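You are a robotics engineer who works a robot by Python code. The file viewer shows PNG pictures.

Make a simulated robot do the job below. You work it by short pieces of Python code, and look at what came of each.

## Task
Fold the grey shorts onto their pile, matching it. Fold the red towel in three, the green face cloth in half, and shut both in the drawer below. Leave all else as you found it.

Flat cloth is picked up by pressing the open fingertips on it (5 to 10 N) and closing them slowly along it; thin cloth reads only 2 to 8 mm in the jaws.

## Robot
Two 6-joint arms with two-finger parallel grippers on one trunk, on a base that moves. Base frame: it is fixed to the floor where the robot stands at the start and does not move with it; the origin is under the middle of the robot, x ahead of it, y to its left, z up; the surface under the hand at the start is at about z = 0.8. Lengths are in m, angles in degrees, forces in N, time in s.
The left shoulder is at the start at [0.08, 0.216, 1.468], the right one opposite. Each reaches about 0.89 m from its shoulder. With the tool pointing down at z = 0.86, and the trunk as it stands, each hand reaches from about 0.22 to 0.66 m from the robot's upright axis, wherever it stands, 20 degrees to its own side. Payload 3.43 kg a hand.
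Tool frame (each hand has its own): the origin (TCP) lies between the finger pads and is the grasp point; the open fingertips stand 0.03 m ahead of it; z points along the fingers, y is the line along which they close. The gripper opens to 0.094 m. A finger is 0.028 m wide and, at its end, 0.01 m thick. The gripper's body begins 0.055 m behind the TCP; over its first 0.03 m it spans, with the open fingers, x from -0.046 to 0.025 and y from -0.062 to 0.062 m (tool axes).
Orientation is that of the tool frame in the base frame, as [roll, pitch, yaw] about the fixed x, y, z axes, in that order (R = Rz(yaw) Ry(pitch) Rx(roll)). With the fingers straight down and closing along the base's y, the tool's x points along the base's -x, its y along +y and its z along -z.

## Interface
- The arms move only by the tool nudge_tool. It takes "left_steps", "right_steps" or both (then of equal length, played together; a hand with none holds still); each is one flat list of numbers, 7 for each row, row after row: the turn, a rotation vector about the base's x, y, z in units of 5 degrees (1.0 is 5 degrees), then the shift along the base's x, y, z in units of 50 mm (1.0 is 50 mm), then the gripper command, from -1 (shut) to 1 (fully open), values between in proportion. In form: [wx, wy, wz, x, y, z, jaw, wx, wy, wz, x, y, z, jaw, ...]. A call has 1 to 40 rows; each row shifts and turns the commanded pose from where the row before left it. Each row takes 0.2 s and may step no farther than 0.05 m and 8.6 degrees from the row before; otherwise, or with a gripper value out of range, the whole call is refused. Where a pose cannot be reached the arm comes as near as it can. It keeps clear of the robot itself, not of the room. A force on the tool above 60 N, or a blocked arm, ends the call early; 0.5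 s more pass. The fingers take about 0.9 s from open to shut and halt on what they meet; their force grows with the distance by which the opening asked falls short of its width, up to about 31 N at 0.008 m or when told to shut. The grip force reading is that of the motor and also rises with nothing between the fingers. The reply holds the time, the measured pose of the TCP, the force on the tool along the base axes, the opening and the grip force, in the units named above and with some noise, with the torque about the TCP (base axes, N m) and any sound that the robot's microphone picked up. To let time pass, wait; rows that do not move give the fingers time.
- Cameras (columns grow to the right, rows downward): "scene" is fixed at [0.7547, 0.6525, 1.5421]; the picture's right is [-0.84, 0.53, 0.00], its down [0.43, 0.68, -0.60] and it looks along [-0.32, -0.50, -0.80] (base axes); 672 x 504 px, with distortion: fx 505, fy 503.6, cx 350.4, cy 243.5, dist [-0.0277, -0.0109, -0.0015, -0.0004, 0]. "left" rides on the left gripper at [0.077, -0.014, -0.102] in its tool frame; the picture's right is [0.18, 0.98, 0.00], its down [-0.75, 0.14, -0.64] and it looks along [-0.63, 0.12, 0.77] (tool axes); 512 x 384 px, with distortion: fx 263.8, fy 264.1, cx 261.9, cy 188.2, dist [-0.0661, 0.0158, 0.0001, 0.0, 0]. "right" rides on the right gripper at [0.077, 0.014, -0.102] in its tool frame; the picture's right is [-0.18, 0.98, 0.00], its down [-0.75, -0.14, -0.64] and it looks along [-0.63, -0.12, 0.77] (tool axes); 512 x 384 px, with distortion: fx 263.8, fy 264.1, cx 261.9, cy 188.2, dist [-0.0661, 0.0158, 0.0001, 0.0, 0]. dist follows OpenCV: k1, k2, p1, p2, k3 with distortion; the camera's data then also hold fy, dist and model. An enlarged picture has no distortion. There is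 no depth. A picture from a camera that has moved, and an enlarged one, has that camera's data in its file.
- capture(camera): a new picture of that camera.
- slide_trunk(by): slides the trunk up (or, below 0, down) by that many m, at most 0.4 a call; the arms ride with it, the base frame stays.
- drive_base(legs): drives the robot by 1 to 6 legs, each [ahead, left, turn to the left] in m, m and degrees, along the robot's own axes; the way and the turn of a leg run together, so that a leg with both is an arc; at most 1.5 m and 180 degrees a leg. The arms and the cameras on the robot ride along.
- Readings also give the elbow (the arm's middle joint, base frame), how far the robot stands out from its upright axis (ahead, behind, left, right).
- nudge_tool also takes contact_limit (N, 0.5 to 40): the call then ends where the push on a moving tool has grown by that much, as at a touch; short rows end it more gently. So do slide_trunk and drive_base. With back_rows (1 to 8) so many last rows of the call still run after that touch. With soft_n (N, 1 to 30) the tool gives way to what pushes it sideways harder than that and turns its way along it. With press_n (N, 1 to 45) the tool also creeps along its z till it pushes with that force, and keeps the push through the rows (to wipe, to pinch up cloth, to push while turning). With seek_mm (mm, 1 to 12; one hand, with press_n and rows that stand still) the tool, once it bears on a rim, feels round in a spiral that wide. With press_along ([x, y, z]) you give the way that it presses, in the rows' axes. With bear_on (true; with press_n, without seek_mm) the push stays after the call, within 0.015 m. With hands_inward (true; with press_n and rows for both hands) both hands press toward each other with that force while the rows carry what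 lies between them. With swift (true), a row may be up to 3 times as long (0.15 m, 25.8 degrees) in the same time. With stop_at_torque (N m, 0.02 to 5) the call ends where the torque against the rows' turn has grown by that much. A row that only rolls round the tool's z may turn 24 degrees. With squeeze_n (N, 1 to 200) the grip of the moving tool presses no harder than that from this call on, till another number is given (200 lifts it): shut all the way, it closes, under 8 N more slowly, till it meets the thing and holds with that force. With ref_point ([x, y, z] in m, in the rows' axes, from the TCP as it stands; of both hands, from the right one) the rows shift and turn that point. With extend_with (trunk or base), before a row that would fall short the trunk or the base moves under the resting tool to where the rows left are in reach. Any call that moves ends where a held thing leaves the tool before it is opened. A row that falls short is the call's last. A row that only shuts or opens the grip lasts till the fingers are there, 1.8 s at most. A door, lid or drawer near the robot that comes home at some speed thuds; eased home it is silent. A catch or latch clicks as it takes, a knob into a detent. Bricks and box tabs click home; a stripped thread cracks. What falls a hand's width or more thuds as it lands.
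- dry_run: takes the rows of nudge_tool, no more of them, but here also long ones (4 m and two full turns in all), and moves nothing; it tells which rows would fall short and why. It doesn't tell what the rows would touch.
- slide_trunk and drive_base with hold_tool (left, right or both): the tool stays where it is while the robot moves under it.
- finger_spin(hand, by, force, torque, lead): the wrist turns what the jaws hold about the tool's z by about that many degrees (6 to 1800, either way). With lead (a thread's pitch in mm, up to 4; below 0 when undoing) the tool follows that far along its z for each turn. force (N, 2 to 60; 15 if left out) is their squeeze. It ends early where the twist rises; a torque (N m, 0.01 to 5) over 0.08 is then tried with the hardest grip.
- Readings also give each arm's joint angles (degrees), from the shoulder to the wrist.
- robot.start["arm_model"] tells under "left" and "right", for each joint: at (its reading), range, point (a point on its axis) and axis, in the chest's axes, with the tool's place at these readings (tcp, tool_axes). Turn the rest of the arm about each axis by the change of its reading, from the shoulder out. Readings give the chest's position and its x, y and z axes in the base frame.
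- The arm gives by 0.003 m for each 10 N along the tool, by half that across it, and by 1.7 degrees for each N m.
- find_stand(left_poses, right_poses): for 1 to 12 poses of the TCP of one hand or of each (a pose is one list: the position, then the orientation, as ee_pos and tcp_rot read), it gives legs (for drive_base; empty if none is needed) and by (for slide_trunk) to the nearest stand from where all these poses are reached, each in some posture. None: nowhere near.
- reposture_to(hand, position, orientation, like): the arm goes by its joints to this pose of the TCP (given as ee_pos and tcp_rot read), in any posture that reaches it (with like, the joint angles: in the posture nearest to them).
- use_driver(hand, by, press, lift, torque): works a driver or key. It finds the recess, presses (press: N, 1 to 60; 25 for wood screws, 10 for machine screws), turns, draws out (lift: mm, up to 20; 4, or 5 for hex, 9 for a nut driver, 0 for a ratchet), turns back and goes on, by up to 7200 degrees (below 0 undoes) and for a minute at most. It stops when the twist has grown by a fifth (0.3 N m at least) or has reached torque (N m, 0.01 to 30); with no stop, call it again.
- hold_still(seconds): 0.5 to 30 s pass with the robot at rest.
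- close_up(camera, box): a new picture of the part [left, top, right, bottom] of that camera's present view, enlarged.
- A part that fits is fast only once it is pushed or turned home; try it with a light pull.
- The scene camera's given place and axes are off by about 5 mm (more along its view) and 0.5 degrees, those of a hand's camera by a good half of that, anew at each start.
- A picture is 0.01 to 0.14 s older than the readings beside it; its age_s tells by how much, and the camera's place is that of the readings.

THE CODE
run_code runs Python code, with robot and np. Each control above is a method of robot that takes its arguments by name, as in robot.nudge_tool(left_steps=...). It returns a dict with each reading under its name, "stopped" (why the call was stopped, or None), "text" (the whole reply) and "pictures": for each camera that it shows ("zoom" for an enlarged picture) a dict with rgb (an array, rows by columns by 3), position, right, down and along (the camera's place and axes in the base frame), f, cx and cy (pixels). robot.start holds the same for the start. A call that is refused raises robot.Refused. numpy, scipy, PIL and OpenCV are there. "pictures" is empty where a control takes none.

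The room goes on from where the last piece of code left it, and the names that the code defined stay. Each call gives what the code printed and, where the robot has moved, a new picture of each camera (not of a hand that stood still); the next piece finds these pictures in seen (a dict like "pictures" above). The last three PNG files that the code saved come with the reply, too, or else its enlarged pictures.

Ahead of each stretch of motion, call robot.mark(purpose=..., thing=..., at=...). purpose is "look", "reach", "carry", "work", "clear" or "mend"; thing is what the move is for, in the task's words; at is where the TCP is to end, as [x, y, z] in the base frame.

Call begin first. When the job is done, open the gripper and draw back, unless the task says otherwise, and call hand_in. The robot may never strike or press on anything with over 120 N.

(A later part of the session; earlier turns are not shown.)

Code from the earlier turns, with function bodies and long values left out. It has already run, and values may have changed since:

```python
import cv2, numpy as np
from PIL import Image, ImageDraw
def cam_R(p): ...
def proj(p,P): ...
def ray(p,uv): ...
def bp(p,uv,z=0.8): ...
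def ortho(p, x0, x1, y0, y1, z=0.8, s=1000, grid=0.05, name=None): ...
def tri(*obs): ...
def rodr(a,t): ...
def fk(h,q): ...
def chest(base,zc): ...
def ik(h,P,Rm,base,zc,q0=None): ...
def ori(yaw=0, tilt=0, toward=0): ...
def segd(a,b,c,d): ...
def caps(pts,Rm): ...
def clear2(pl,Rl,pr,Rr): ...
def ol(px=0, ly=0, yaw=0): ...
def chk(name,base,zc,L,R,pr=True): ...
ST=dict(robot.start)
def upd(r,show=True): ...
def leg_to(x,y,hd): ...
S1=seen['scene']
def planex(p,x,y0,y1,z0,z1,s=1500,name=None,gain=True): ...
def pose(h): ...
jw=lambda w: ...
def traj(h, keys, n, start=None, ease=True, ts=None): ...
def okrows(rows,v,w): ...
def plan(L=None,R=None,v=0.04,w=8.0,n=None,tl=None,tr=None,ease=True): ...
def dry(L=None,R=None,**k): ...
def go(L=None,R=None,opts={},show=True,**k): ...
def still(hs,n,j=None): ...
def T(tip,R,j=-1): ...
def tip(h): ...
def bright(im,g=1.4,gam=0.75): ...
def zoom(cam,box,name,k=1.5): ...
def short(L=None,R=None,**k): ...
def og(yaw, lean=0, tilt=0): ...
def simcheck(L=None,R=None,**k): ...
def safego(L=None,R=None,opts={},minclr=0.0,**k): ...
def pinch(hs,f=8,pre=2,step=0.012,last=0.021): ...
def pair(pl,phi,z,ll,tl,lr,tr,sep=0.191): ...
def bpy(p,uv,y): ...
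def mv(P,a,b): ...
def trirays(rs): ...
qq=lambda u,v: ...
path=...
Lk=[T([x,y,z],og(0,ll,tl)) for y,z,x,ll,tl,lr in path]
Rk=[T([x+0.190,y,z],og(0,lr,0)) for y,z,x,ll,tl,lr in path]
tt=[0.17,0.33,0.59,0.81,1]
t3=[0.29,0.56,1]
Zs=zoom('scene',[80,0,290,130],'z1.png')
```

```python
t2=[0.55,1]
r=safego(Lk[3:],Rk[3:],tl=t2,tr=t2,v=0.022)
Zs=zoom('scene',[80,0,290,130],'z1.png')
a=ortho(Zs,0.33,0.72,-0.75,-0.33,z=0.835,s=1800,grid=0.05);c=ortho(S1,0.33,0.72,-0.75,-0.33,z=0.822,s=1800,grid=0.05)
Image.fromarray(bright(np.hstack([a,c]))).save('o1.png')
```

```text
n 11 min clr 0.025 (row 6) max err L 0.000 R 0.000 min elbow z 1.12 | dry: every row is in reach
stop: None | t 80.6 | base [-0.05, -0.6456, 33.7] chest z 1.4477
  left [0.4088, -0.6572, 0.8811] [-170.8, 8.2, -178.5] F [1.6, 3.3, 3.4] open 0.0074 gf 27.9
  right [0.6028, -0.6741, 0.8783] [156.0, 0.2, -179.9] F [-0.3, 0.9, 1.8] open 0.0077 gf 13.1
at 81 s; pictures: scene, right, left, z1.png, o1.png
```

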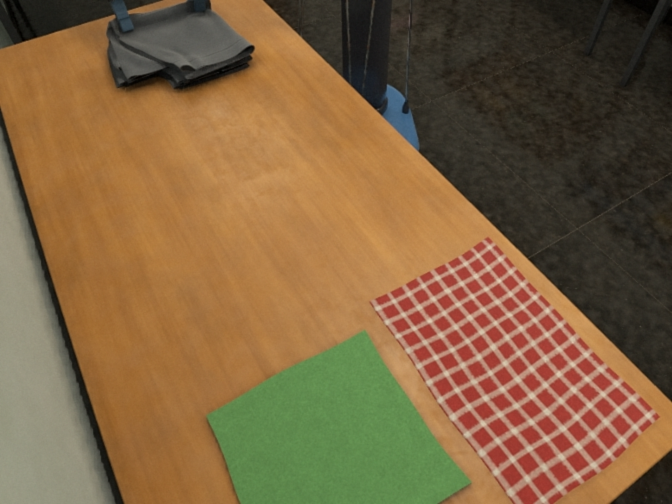

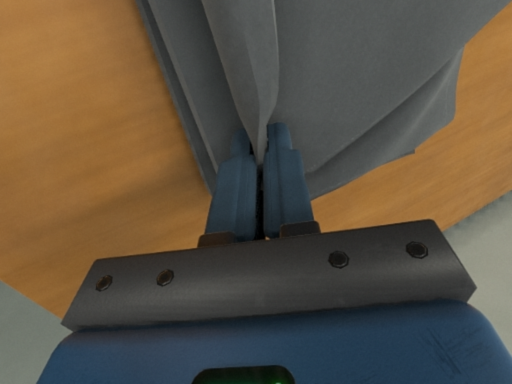

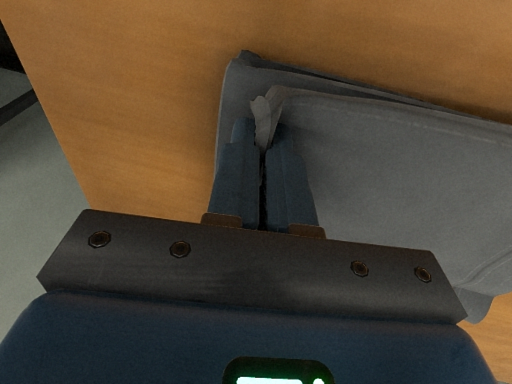

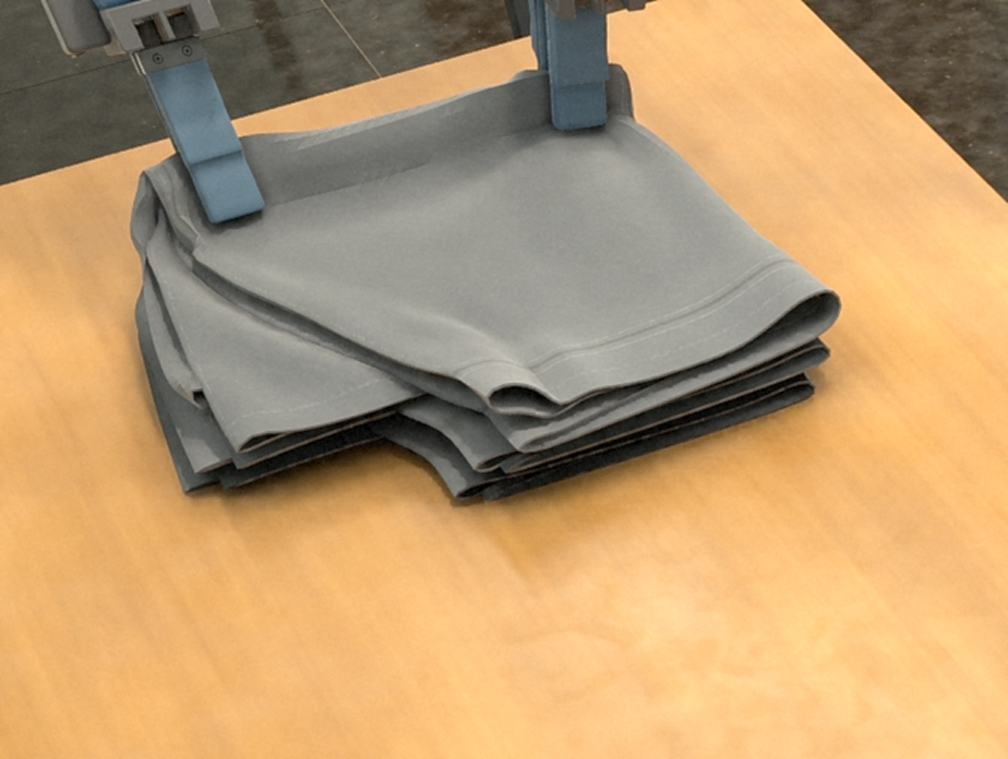

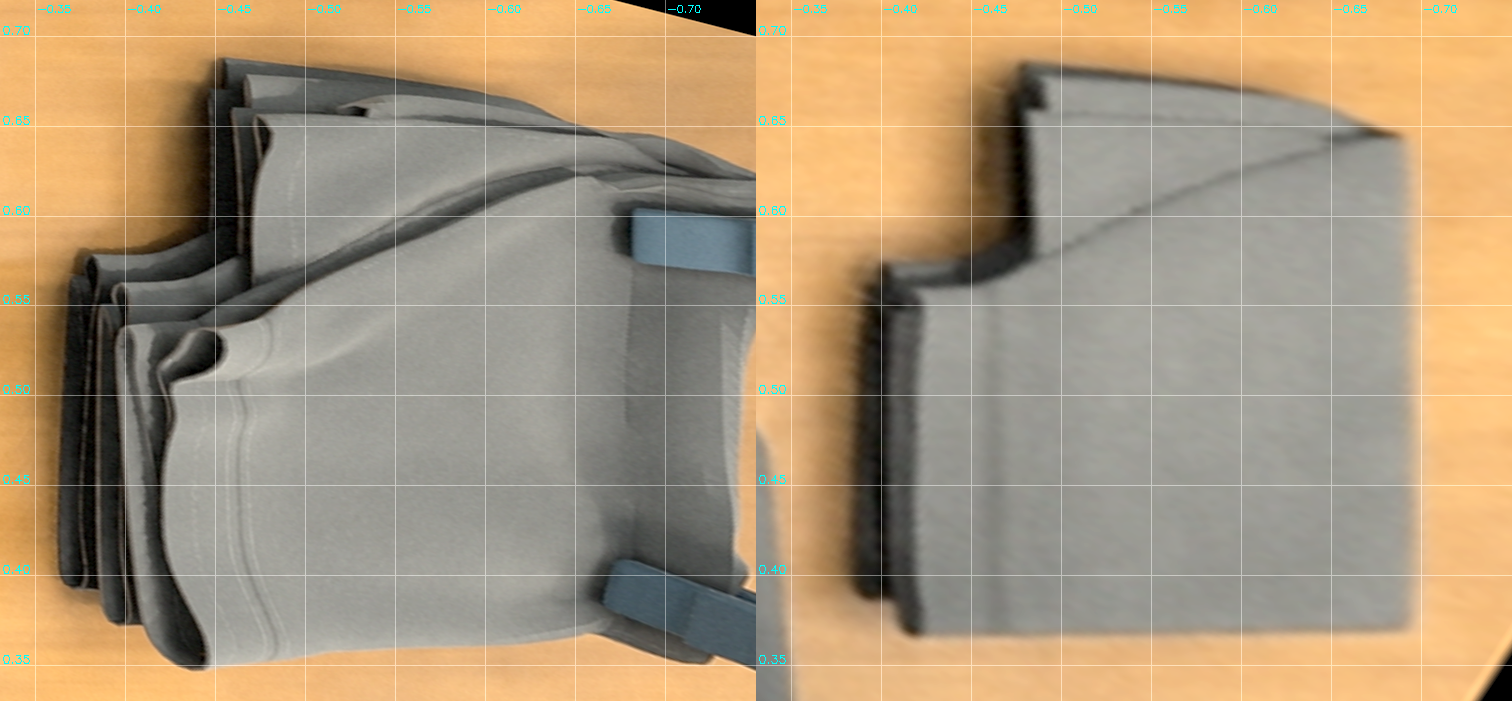

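```python
j=jw(0.036)
Lk=[T([0.413,-0.663,0.856],og(0,-9,8),j),T([0.413,-0.700,0.870],og(0,-20,8),j),T([0.413,-0.705,0.925],og(0,-20,10),j)]
Rk=[T([0.603,-0.665,0.860],og(0,24,0),j),T([0.603,-0.705,0.872],og(0,16,0),j),T([0.603,-0.715,0.925],og(0,10,0),j)]
tt=[0.25,0.65,1]
robot.mark(purpose='clear',thing='grey shorts',at=list(map(float,Rk[-1][0])))
r=safego(Lk,Rk,n=11,tl=tt,tr=tt,ease=False)
Zs=zoom('scene',[80,0,290,130],'z1.png')
a=ortho(Zs,0.33,0.72,-0.75,-0.33,z=0.84,s=1800,grid=0.05);c=ortho(S1,0.33,0.72,-0.75,-0.33,z=0.822,s=1800,grid=0.05)
Image.fromarray(bright(np.hstack([a,c]))).save('o1.png')
```

```text
n 11 min clr 0.019 (row 11) max err L 0.000 R 0.000 min elbow z 1.11 | dry: left hand would fall short: row 11 (row 11: the arm would meet the robot's body; short by 0.018 m and 0.0 degrees; the last pose is in reach with the trunk moved by -0.25 m; with extend_with the robot
NOT MOVED
at 81 s; pictures: scene, z1.png, o1.png
```

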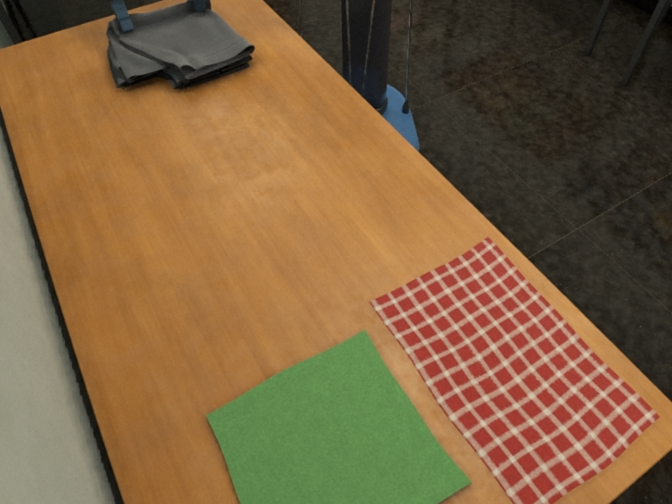

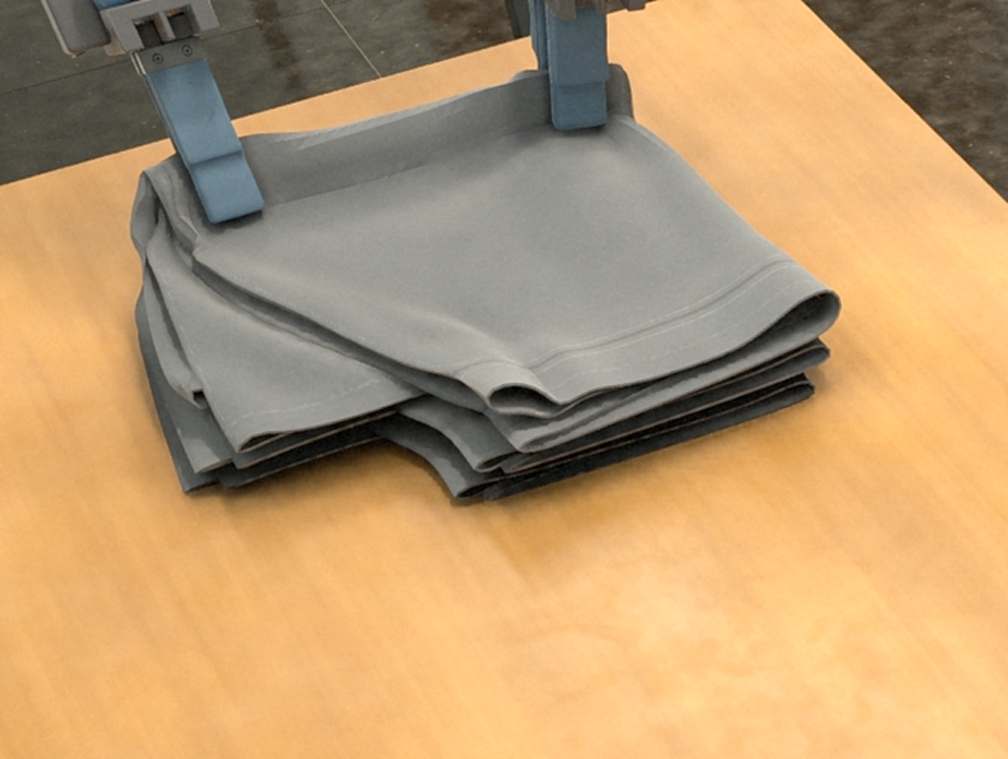

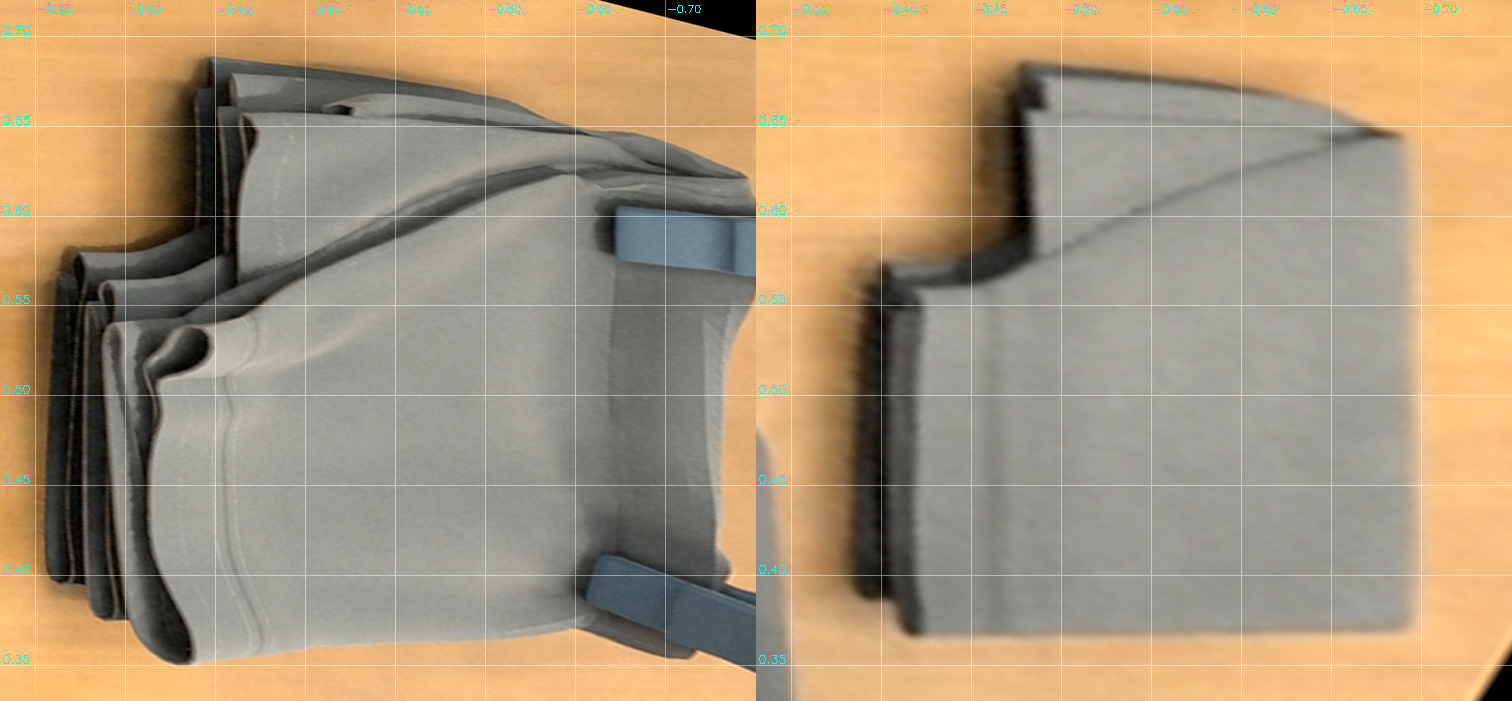

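```python
Lk[2]=T([0.418,-0.680,0.93],og(0,-20,10),j);Rk[2]=T([0.603,-0.70,0.93],og(0,12,0),j)
robot.mark(purpose='clear',thing='grey shorts',at=list(map(float,Rk[-1][0])))
r=safego(Lk,Rk,n=11,tl=tt,tr=tt,ease=False)
if r:
    Zs=zoom('scene',[80,0,290,130],'z1.png')
    a=ortho(Zs,0.33,0.72,-0.75,-0.33,z=0.84,s=1800,grid=0.05);c=ortho(S1,0.33,0.72,-0.75,-0.33,z=0.822,s=1800,grid=0.05)
    Image.fromarray(bright(np.hstack([a,c]))).save('o1.png')
```

```text
n 11 min clr 0.035 (row 1) max err L 0.000 R 0.000 min elbow z 1.11 | dry: every row is in reach
stop: None | t 83.3 | base [-0.05, -0.6456, 33.7] chest z 1.4477
  left [0.4123, -0.6704, 0.9566] [-159.8, 9.2, -177.0] F [0.5, 1.3, 0.2] open 0.0355 gf 0.0
  right [0.6031, -0.7063, 0.9593] [168.1, -0.1, 180.0] F [1.8, -1.6, -0.4] open 0.036 gf 0.0
at 83 s; pictures: scene, right, left, z1.png, o1.png
```

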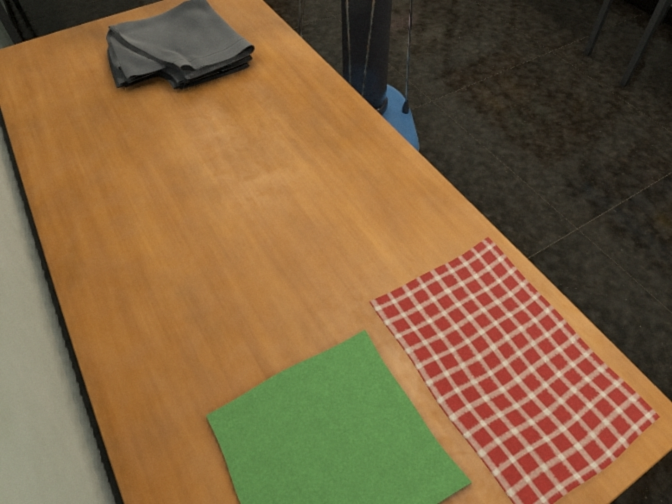

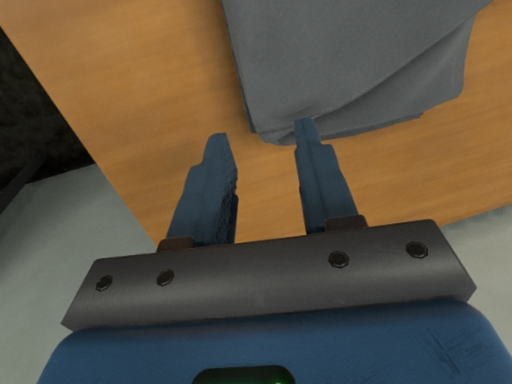

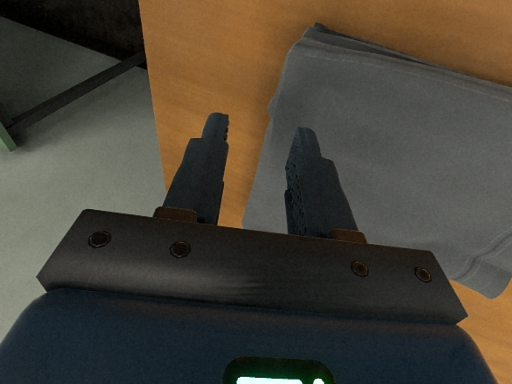

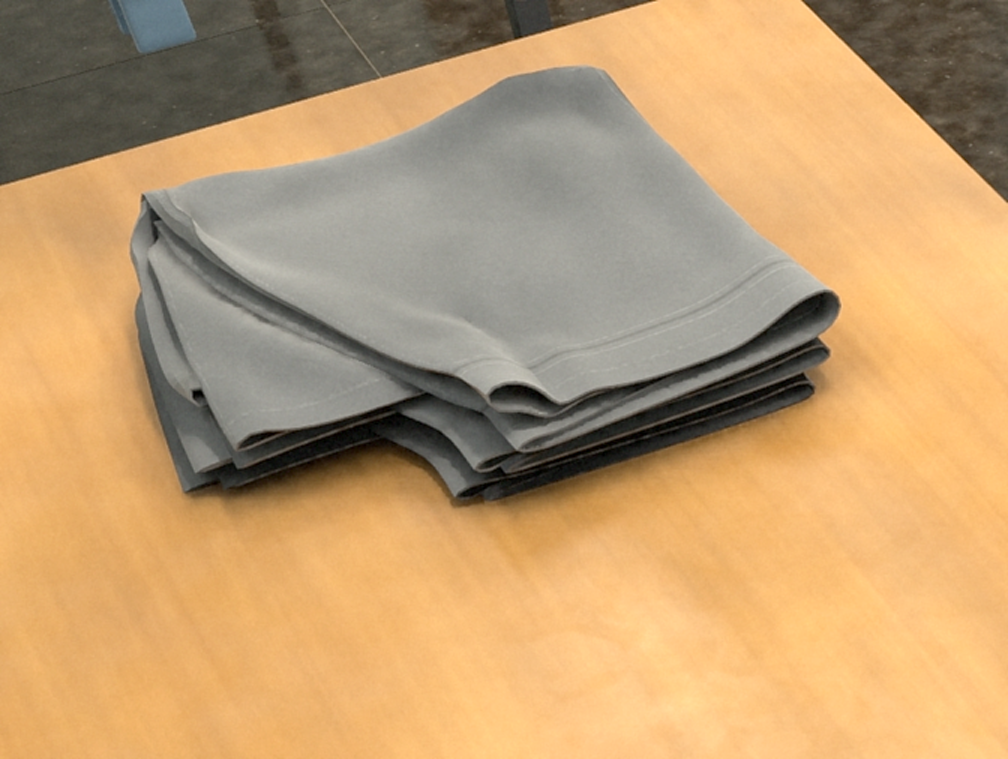

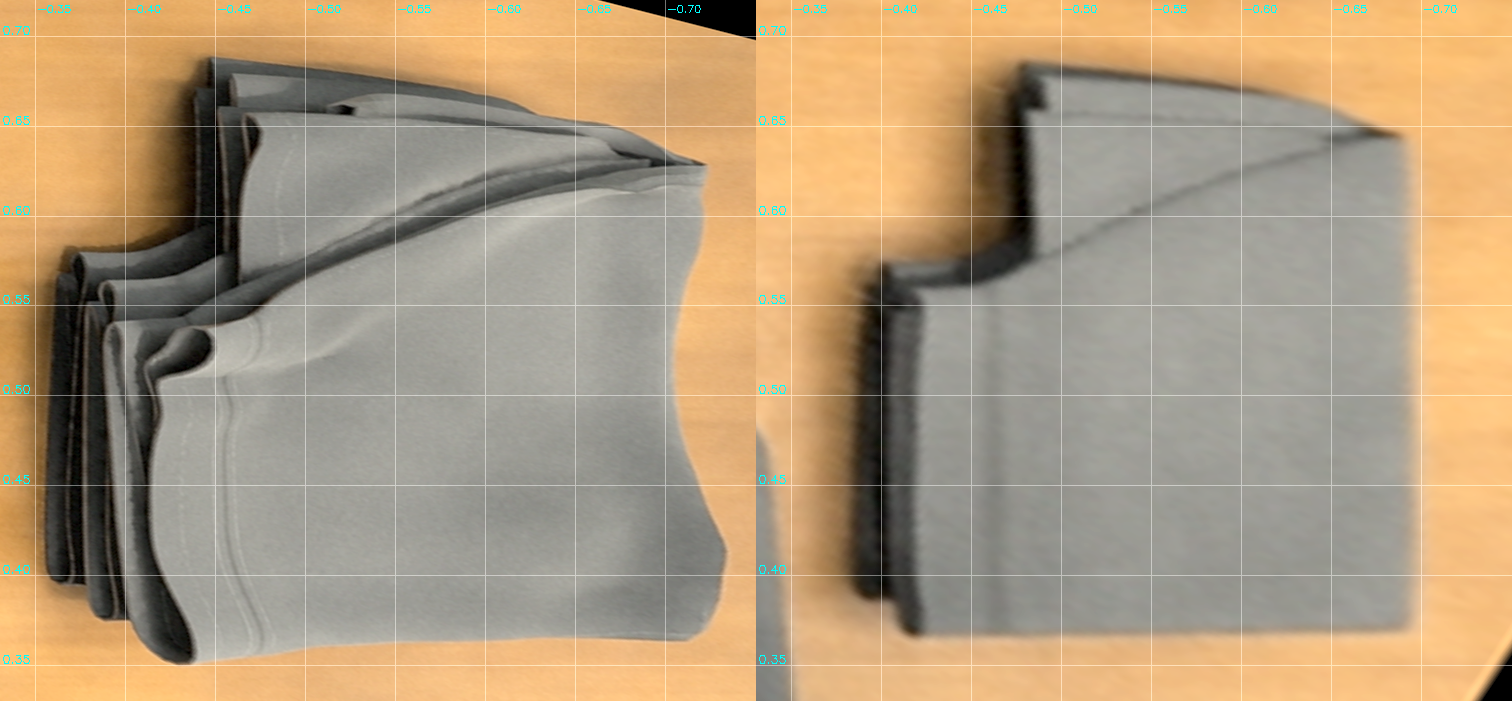

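```python
Zt=robot.close_up(camera='scene',box=[300,225,672,504])['pictures']['zoom']
ortho(Zt,0.2,0.56,0.26,0.76,z=0.801,s=2200,grid=0.05,name='o1.png')
ortho(seen['scene'],0.48,0.86,0.28,0.68,z=0.801,s=2000,grid=0.05,name='o2.png')
for B in [(0,0.23,40),(0,0.25,40),(0,0.25,35)]:
    chk('pinch',B,1.448,T([0.27,0.574,0.801],og(0))[:2],T([0.48,0.574,0.801],og(0))[:2])
    chk('lift',B,1.448,T([0.29,0.574,1.07],og(0,22,10))[:2],T([0.50,0.574,1.07],og(0,22,0))[:2])
```

```text
pinch  eL 0.000 eR 0.000 clr 0.048 [-20.   3.  84.   0. -87. -20.] [-19.  39.  29.  -0. -68.  59.] elb z 1.09 1.19
lift   eL 0.009 eR 0.000 clr 0.070 [ -33.    4.  128.  -23. -115.  -22.] [ -11.   26.   98.   14. -106.   57.] elb z 1.09 1.14
pinch  eL 0.000 eR 0.000 clr 0.048 [-23.   2.  86.   0. -87. -17.] [-17.  33.  41.  -0. -73.  57.] elb z 1.09 1.16
lift   eL 0.012 eR 0.000 clr 0.070 [ -36.    3.  129.  -24. -115.  -20.] [  -9.   24.  102.   15. -108.   56.] elb z 1.09 1.13
pinch  eL 0.000 eR 0.000 clr 0.048 [-18.  -1.  89.   0. -88. -17.] [-22.  41.  26.  -0. -66.  57.] elb z 1.08 1.20
lift   eL 0.014 eR 0.000 clr 0.070 [ -32.    0.  132.  -24. -115.  -19.] [ -15.   27.   97.   15. -106.   56.] elb z 1.09 1.14
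at 83 s; pictures: o1.png, o2.png
```

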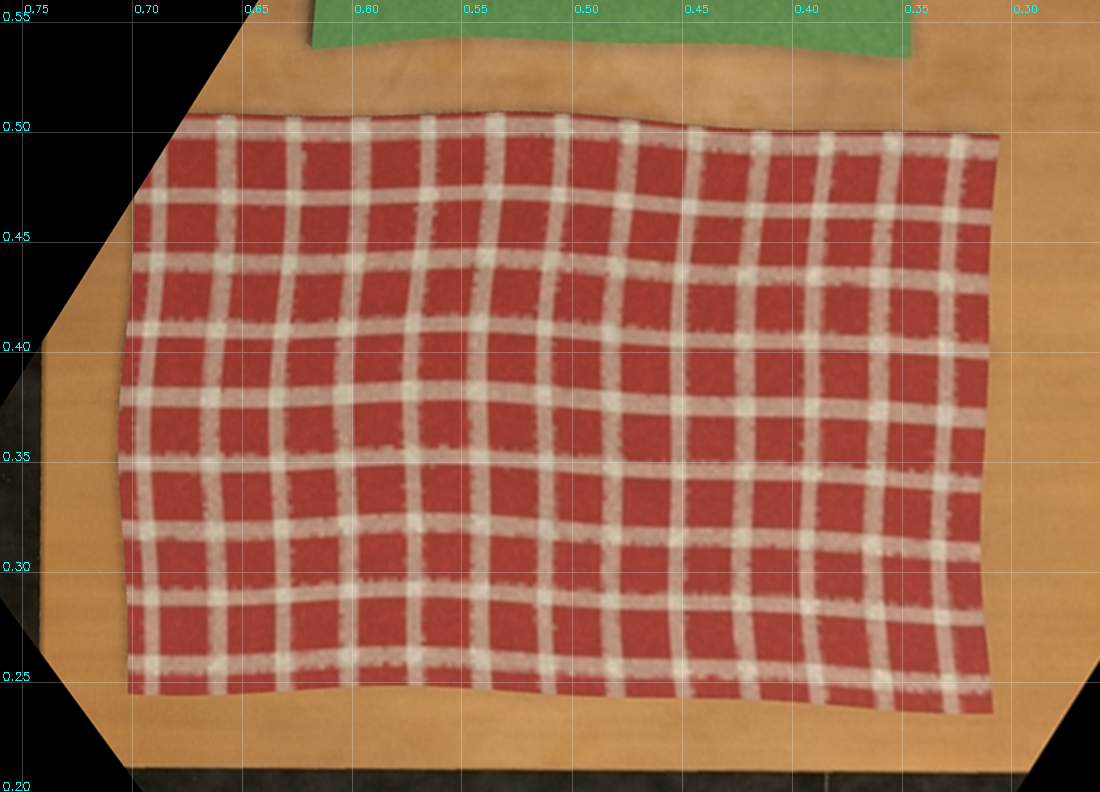

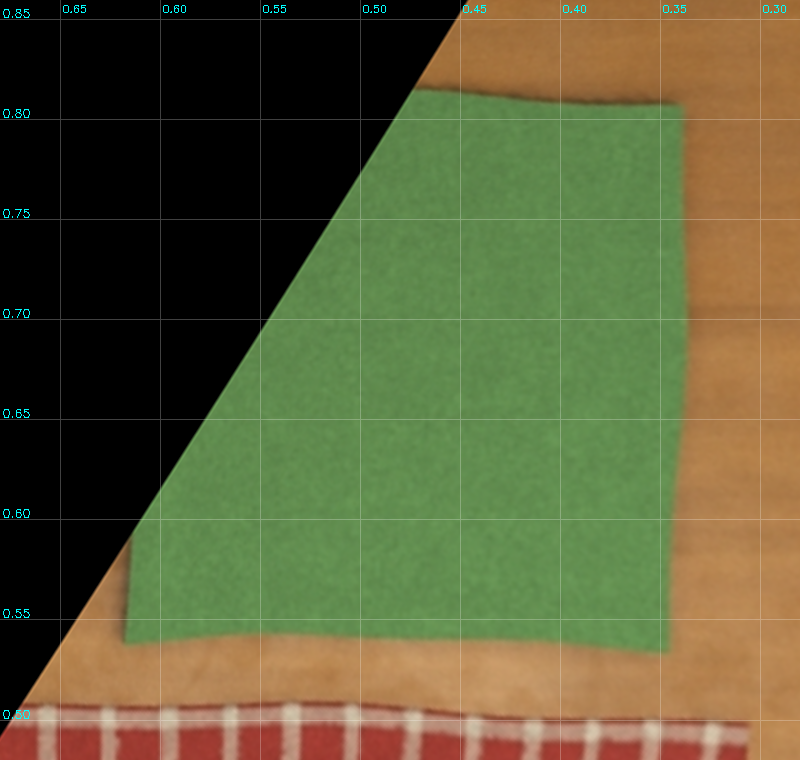

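```python
robot.mark(purpose='reach',thing='red towel',at=[0.483,0.568,0.87])
r=upd(robot.drive_base(legs=[leg_to(0.0,0.245,40)]))
if not r['stopped']:
    j=jw(0.05)
    Lk=[T([0.36,0.46,0.905],og(0,0,8),j),T([0.273,0.571,0.84],og(0),j)]
    Rk=[T([0.56,0.44,0.905],og(0,6,0),j),T([0.483,0.567,0.84],og(0),j)]
    r=safego(Lk,Rk)
    if r:
        ims=[]
        for h in ('left','right'):
            p=robot.capture(camera=h)['pictures'][h];c=ST[h+'_ee_pos']
            ims.append(ortho(p,c[0]-0.06,c[0]+0.12,0.44,0.74,z=0.801,s=2600,grid=0.02))
        Image.fromarray(np.vstack(ims)).save('o1.png')
```

```text
stop: None | t 88.7 | base [0.0053, 0.2441, 40.0] chest z 1.4477
  left [0.4719, 0.2711, 0.957] [-159.7, 9.1, -170.7] F [1.0, 0.6, 1.6] open 0.0355 gf 0.0
  right [0.6654, 0.2557, 0.9594] [168.1, -0.2, -173.8] F [1.8, 0.9, -0.5] open 0.036 gf 0.1
n 13 min clr 0.039 (row 1) max err L 0.000 R 0.000 min elbow z 1.09 | dry: every row is in reach
stop: None | t 91.9 | base [0.0054, 0.2437, 40.0] chest z 1.4477
  left [0.273, 0.569, 0.87] [179.9, 0.0, 179.8] F [0.3, -0.2, 0.7] open 0.0494 gf 0.0
  right [0.483, 0.5651, 0.8704] [180.0, 0.0, -180.0] F [1.6, 0.2, 1.2] open 0.0502 gf 0.1
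at 92 s; pictures: scene, right, left, o1.png
```

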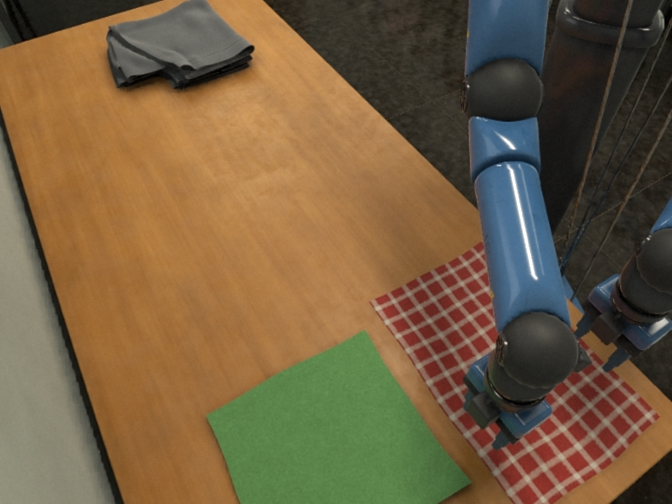

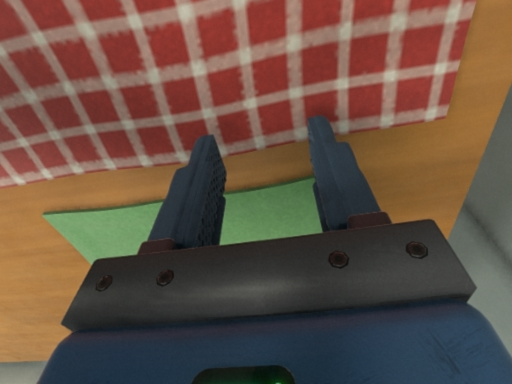

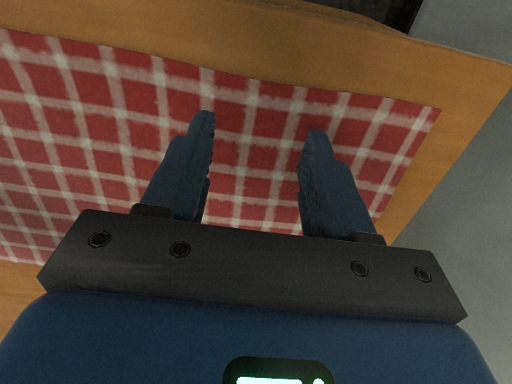

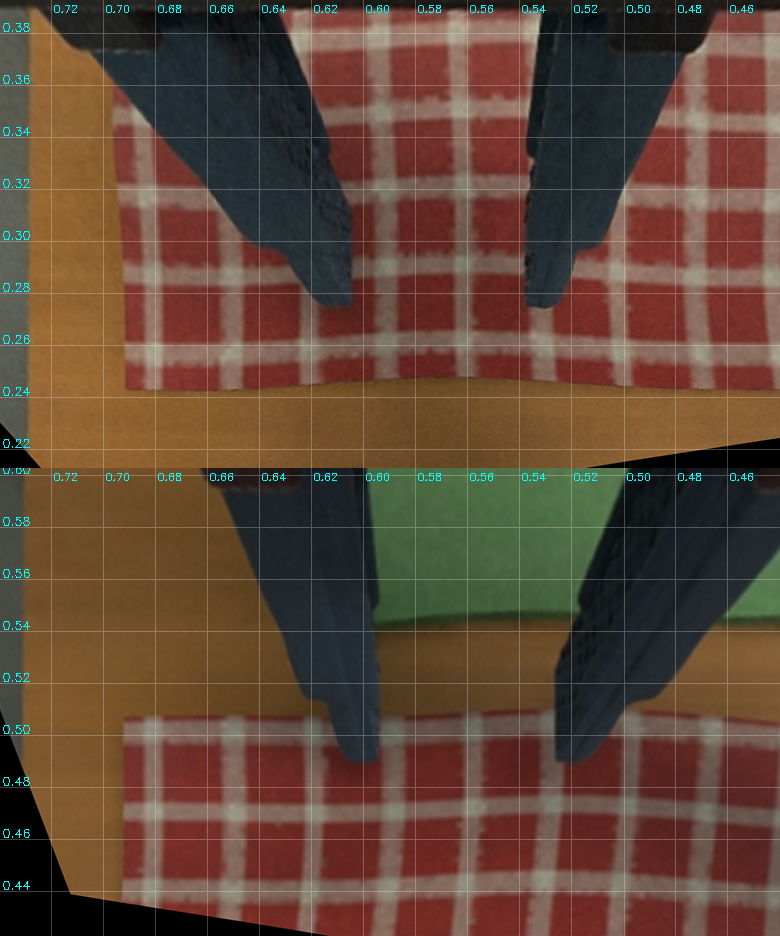

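```python
robot.mark(purpose='reach',thing='red towel',at=[0.482,0.565,0.831])
go([T([0.273,0.565,0.804],og(0),j)],[T([0.482,0.565,0.804],og(0),j)],n=3)
robot.mark(purpose='work',thing='red towel',at=[0.482,0.565,0.831])
r=pinch(['left','right'],f=7,pre=5,step=0.01)
print(tip('left'),tip('right'))
```

```text
stop: None | t 93.0 | base [0.0054, 0.2437, 40.0] chest z 1.4477
  left [0.2725, 0.5655, 0.8343] [-180.0, -0.1, -179.7] F [1.1, 0.6, 1.1] open 0.0494 gf 0.1
  right [0.4818, 0.5651, 0.8341] [180.0, 0.0, -180.0] F [2.5, 0.6, 0.4] open 0.0502 gf 0.0
stop: None | t 96.9 | base [0.0053, 0.2437, 40.0] chest z 1.4477
  left [0.2731, 0.5648, 0.8312] [179.9, 0.1, -179.7] F [0.3, 0.4, 6.8] open 0.0089 gf 30.8
  right [0.482, 0.5656, 0.8313] [179.8, 0.1, 179.9] F [2.4, 1.0, 6.1] open 0.0086 gf 31.7
[0.27315208 0.56485263 0.80120009] [0.48205254 0.56570463 0.80130023]
at 97 s; pictures: scene, right, left
```

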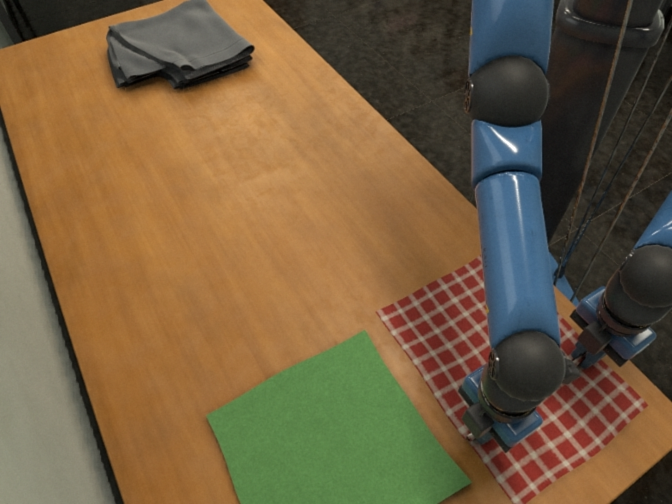

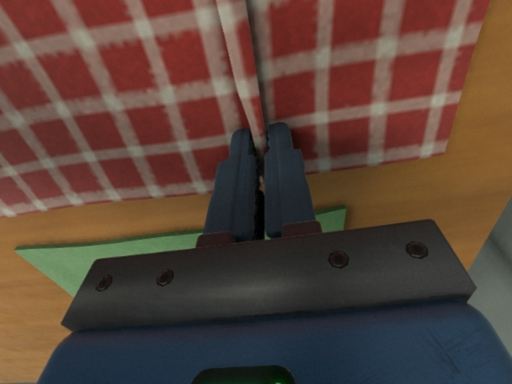

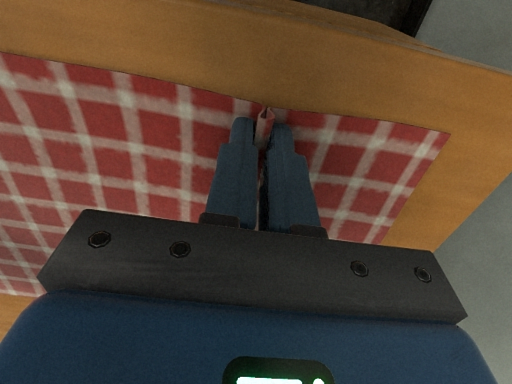

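```python
def pairc(c,yaw,z,ll,tl,lr,tr,sep):
    d=np.array([np.cos(np.radians(yaw)),np.sin(np.radians(yaw))])*sep/2
    return T([c[0]-d[0],c[1]-d[1],z],og(yaw,ll,tl)),T([c[0]+d[0],c[1]+d[1],z],og(yaw,lr,tr))
sep=0.209
ks=[pairc((0.378,0.57),0,0.90,12,3,12,0,sep),pairc((0.385,0.595),-3,1.02,30,8,28,0,sep),pairc((0.415,0.615),-22,1.075,34,8,32,0,sep),pairc((0.465,0.63),-50,1.08,35,3,35,-3,sep)]
Lk=[k[0] for k in ks];Rk=[k[1] for k in ks];tt=[0.24,0.5,0.73,1]
robot.mark(purpose='work',thing='red towel',at=list(map(float,Rk[-1][0])))
r=safego(Lk,Rk,tl=tt,tr=tt,v=0.032,w=6)
```

```text
n 20 min clr 0.048 (row 1) max err L 0.000 R 0.000 min elbow z 1.08 | dry: every row is in reach
stop: None | t 101.4 | base [0.0054, 0.2437, 40.0] chest z 1.4477
  left [0.3837, 0.7012, 1.1017] [145.0, 2.4, 128.1] F [2.4, -2.0, 1.5] open 0.0086 gf 31.4
  right [0.5197, 0.5374, 1.1004] [145.0, -2.3, 131.8] F [2.9, 2.5, -1.7] open 0.0086 gf 30.8
at 102 s; pictures: scene, right, left
```

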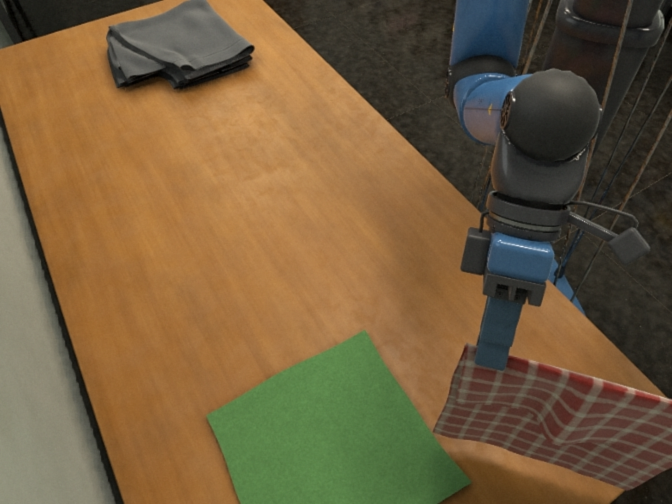

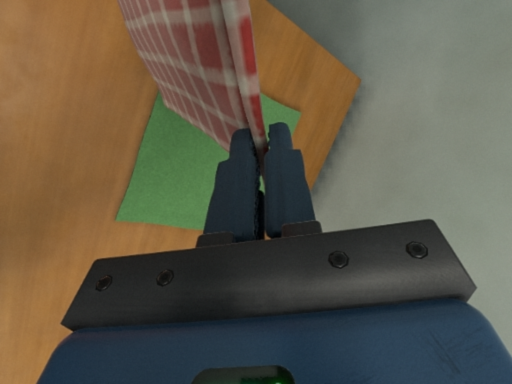

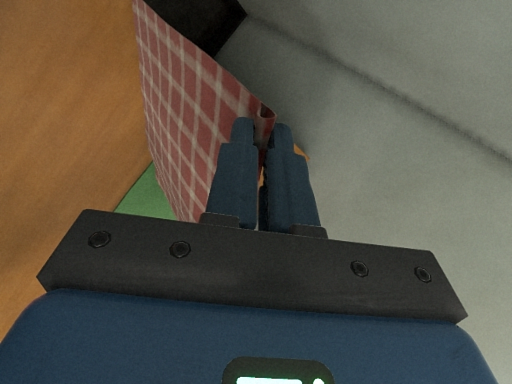

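```python
for bx in (-0.10,-0.13):
  B=(bx,0.18,0)
  for x,z,l in [(0.52,1.05,35),(0.38,0.935,38),(0.285,0.82,40)]:
    a,b=pairc((x,0.18),-90,z,l,0,l,0,sep);chk('%.2f %.2f'%(bx,x),B,1.448,a[:2],b[:2])
  for zc in (1.448,1.40):
    a,b=pairc((0.50,0.18),-90,0.801,0,0,0,0,sep);chk('pinch2',B,zc,a[:2],b[:2])
robot.mark(purpose='work',thing='red towel',at=[0.50,0.075,1.10])
r=upd(robot.drive_base(legs=[leg_to(-0.085,0.185,0)]))
print(tip('left'),tip('right'))
```

```text
-0.10 0.52 eL 0.000 eR 0.000 clr 0.047 [-15.  15. 106.  -9. -88. -77.] [-15.  15. 106.  -9. -88. 103.] elb z 1.11 1.11
-0.10 0.38 eL 0.000 eR 0.000 clr 0.047 [-24. -12. 115. -15. -68. -65.] [-24. -12. 115. -15. -68. 115.] elb z 1.09 1.09
-0.10 0.28 eL 0.000 eR 0.000 clr 0.047 [-36. -24. 102. -30. -48. -40.] [-36. -24. 102. -30. -48. 140.] elb z 1.10 1.10
pinch2 eL 0.000 eR 0.000 clr 0.047 [-12.  37.  33.   0. -70. -78.] [-12.  37.  33.  -0. -70. 102.] elb z 1.18 1.18
pinch2 eL 0.000 eR 0.000 clr 0.047 [-12.  32.  52.   0. -83. -78.] [-12.  32.  52.  -0. -83. 102.] elb z 1.11 1.11
-0.13 0.52 eL 0.000 eR 0.000 clr 0.047 [-14.  19. 100.  -8. -85. -78.] [-14.  19. 100.  -8. -85. 102.] elb z 1.12 1.12
-0.13 0.38 eL 0.000 eR 0.000 clr 0.047 [-21.  -8. 111. -14. -68. -68.] [-21.  -8. 111. -14. -68. 112.] elb z 1.08 1.08
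-0.13 0.28 eL 0.000 eR 0.000 clr 0.047 [-31. -20.  99. -27. -47. -46.] [-31. -20.  99. -27. -47. 134.] elb z 1.10 1.10
pinch2 eL 0.010 eR 0.010 clr 0.050 [-11.  48.  12.   0. -58. -79.] [-11.  48.  12.  -0. -58. 101.] elb z 1.23 1.23
pinch2 eL 0.000 eR 0.000 clr 0.047 [-11.  40.  36.   0. -76. -79.] [-11.  40.  36.  -0. -76. 101.] elb z 1.15 1.15
stop: None | t 104.8 | base [-0.0864, 0.1862, -0.1] chest z 1.4477
  left [0.4959, 0.2948, 1.1005] [145.1, 2.5, 88.1] F [0.4, -2.8, 2.0] open 0.0084 gf 31.0
  right [0.4954, 0.0821, 1.1002] [145.1, -2.4, 91.9] F [2.3, -2.6, 0.1] open 0.0077 gf 28.7
[0.51301936 0.29315827 1.07591886] [0.51252078 0.08369885 1.07561703]
at 105 s; pictures: scene, right, left
```

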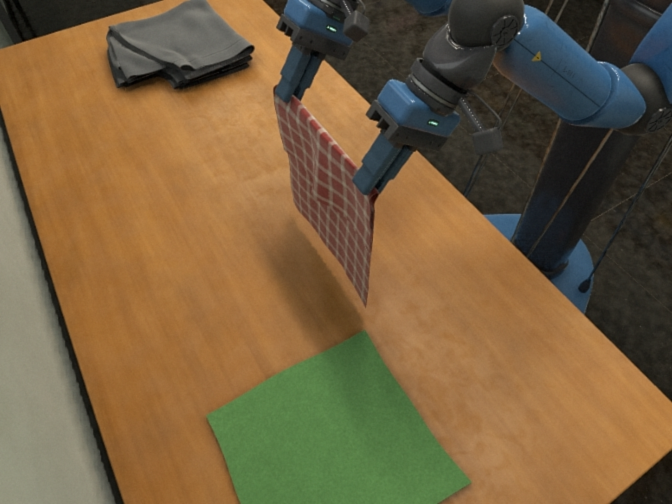

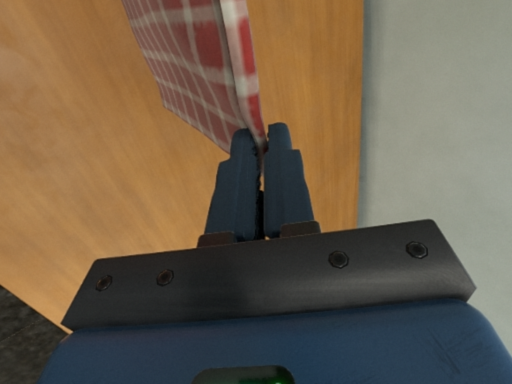

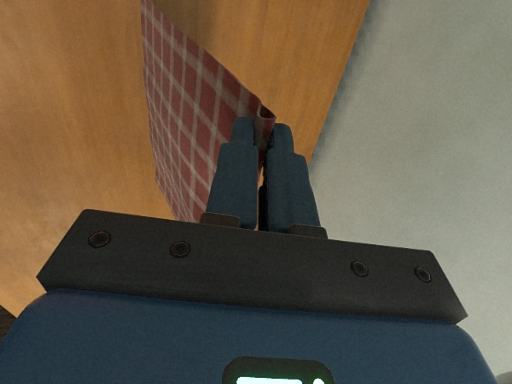

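```python
sep=0.207;yc=0.1885
ks=[pairc((x,yc),-90,z,l,t,l,-t,sep) for x,z,l,t in [(0.508,1.043,35,2),(0.455,1.008,36,1),(0.375,0.930,38,0),(0.320,0.875,40,0),(0.275,0.816,42,0)]]
Lk=[k[0] for k in ks];Rk=[k[1] for k in ks]
robot.mark(purpose='work',thing='red towel',at=list(map(float,Rk[-1][0])))
r=safego(Lk,Rk,v=0.026)
if r:
    Zs=zoom('scene',[250,130,530,340],'z1.png')
    ortho(Zs,0.2,0.58,0.0,0.38,z=0.802,s=2000,grid=0.05,name='o1.png')
```

```text
n 19 min clr 0.045 (row 11) max err L 0.000 R 0.000 min elbow z 1.08 | dry: every row is in reach
stop: None | t 110.6 | base [-0.0866, 0.1861, -0.1] chest z 1.4477
  left [0.2535, 0.2914, 0.8394] [138.0, 0.1, 90.0] F [1.4, -2.0, 0.5] open 0.0084 gf 32.0
  right [0.2537, 0.084, 0.8389] [138.2, -0.3, 89.8] F [2.3, -1.1, -0.5] open 0.0077 gf 28.6
at 111 s; pictures: scene, right, left, z1.png, o1.png
```

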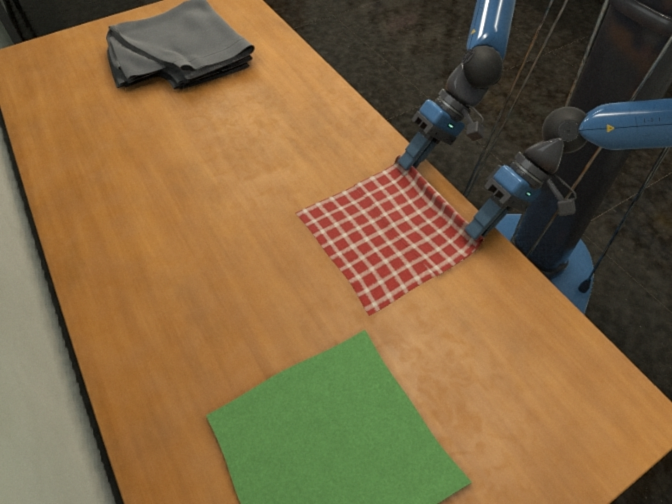

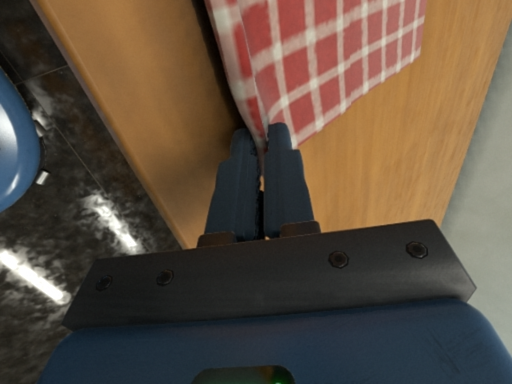

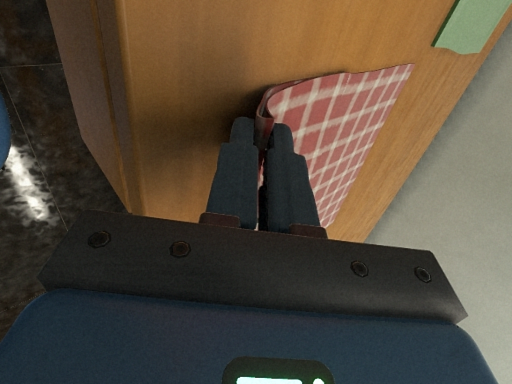

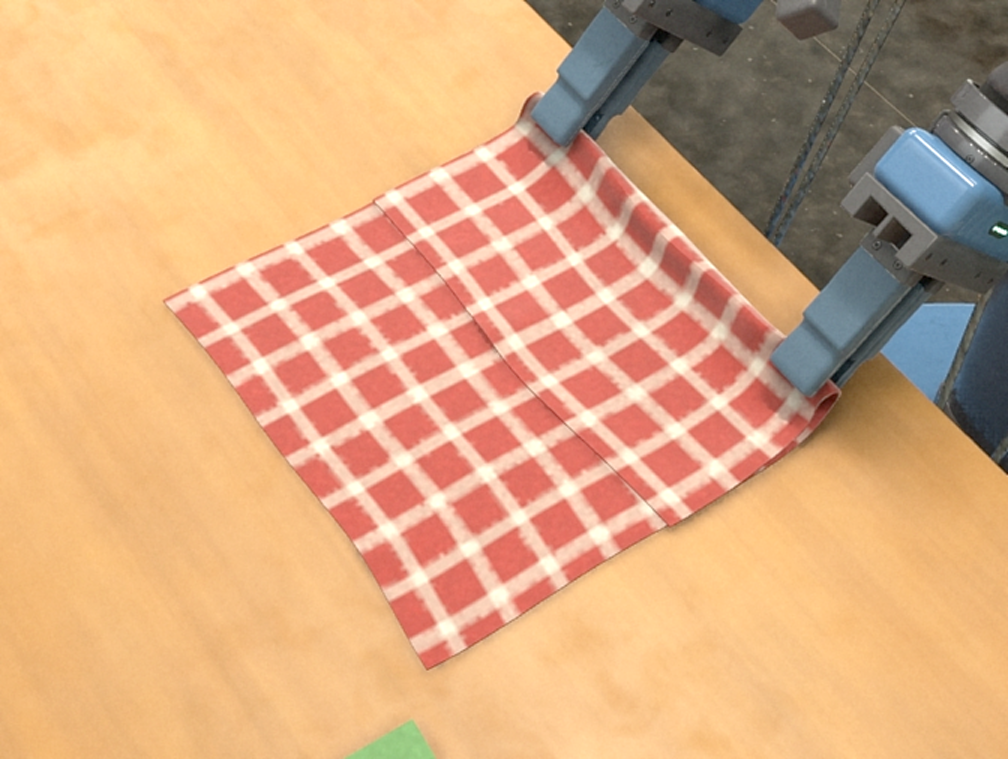

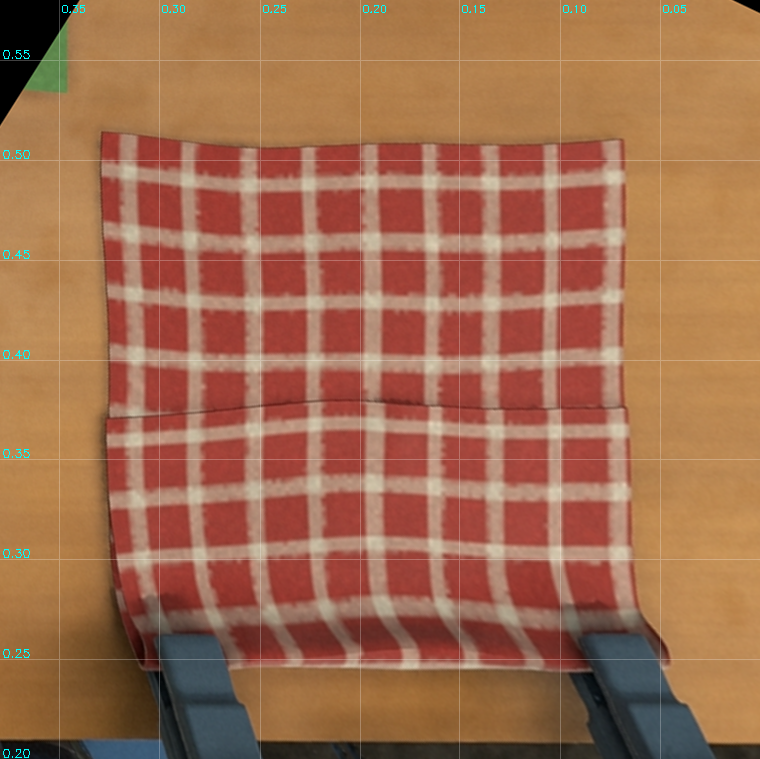

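```python
def both(x,z,l,j,yl,yr,yaw=-90): return T([x,yl,z],og(yaw,l),j),T([x,yr,z],og(yaw,l),j)
j=jw(0.028)
ks=[both(0.272,0.822,42,j,0.292,0.085),both(0.243,0.842,36,j,0.292,0.085),both(0.30,0.895,24,j,0.295,0.085),both(0.43,0.885,6,jw(0.038),0.30,0.085),both(0.484,0.84,0,jw(0.038),0.302,0.085)]
Lk=[k[0] for k in ks];Rk=[k[1] for k in ks];tt=[0.12,0.32,0.52,0.78,1]
robot.mark(purpose='reach',thing='red towel',at=list(map(float,Rk[-1][0])))
r=safego(Lk,Rk,tl=tt,tr=tt,v=0.04,ease=False,n=18)
if r:
    ims=[]
    for h in ('left','right'):
        p=robot.capture(camera=h)['pictures'][h];c=ST[h+'_ee_pos']
        ims.append(ortho(p,0.34,0.56,c[1]-0.12,c[1]+0.08,z=0.801,s=2600,grid=0.02))
    Image.fromarray(np.hstack(ims)).save('o1.png')
    ortho(robot.capture(camera='scene')['pictures']['scene'],0.2,0.58,0.0,0.38,z=0.802,s=2000,grid=0.05,name='o2.png')
```

```text
n 18 min clr 0.045 (row 5) max err L 0.000 R 0.000 min elbow z 1.08 | dry: every row is in reach
stop: None | t 115.3 | base [-0.0866, 0.1861, -0.1] chest z 1.4477
  left [0.4854, 0.3024, 0.869] [179.9, -0.3, 89.9] F [0.3, 0.7, 0.0] open 0.0374 gf 0.0
  right [0.4833, 0.0849, 0.8695] [179.7, 0.1, 90.4] F [1.0, -0.8, 0.6] open 0.0374 gf 0.0
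at 115 s; pictures: scene, right, left, o1.png, o2.png
```

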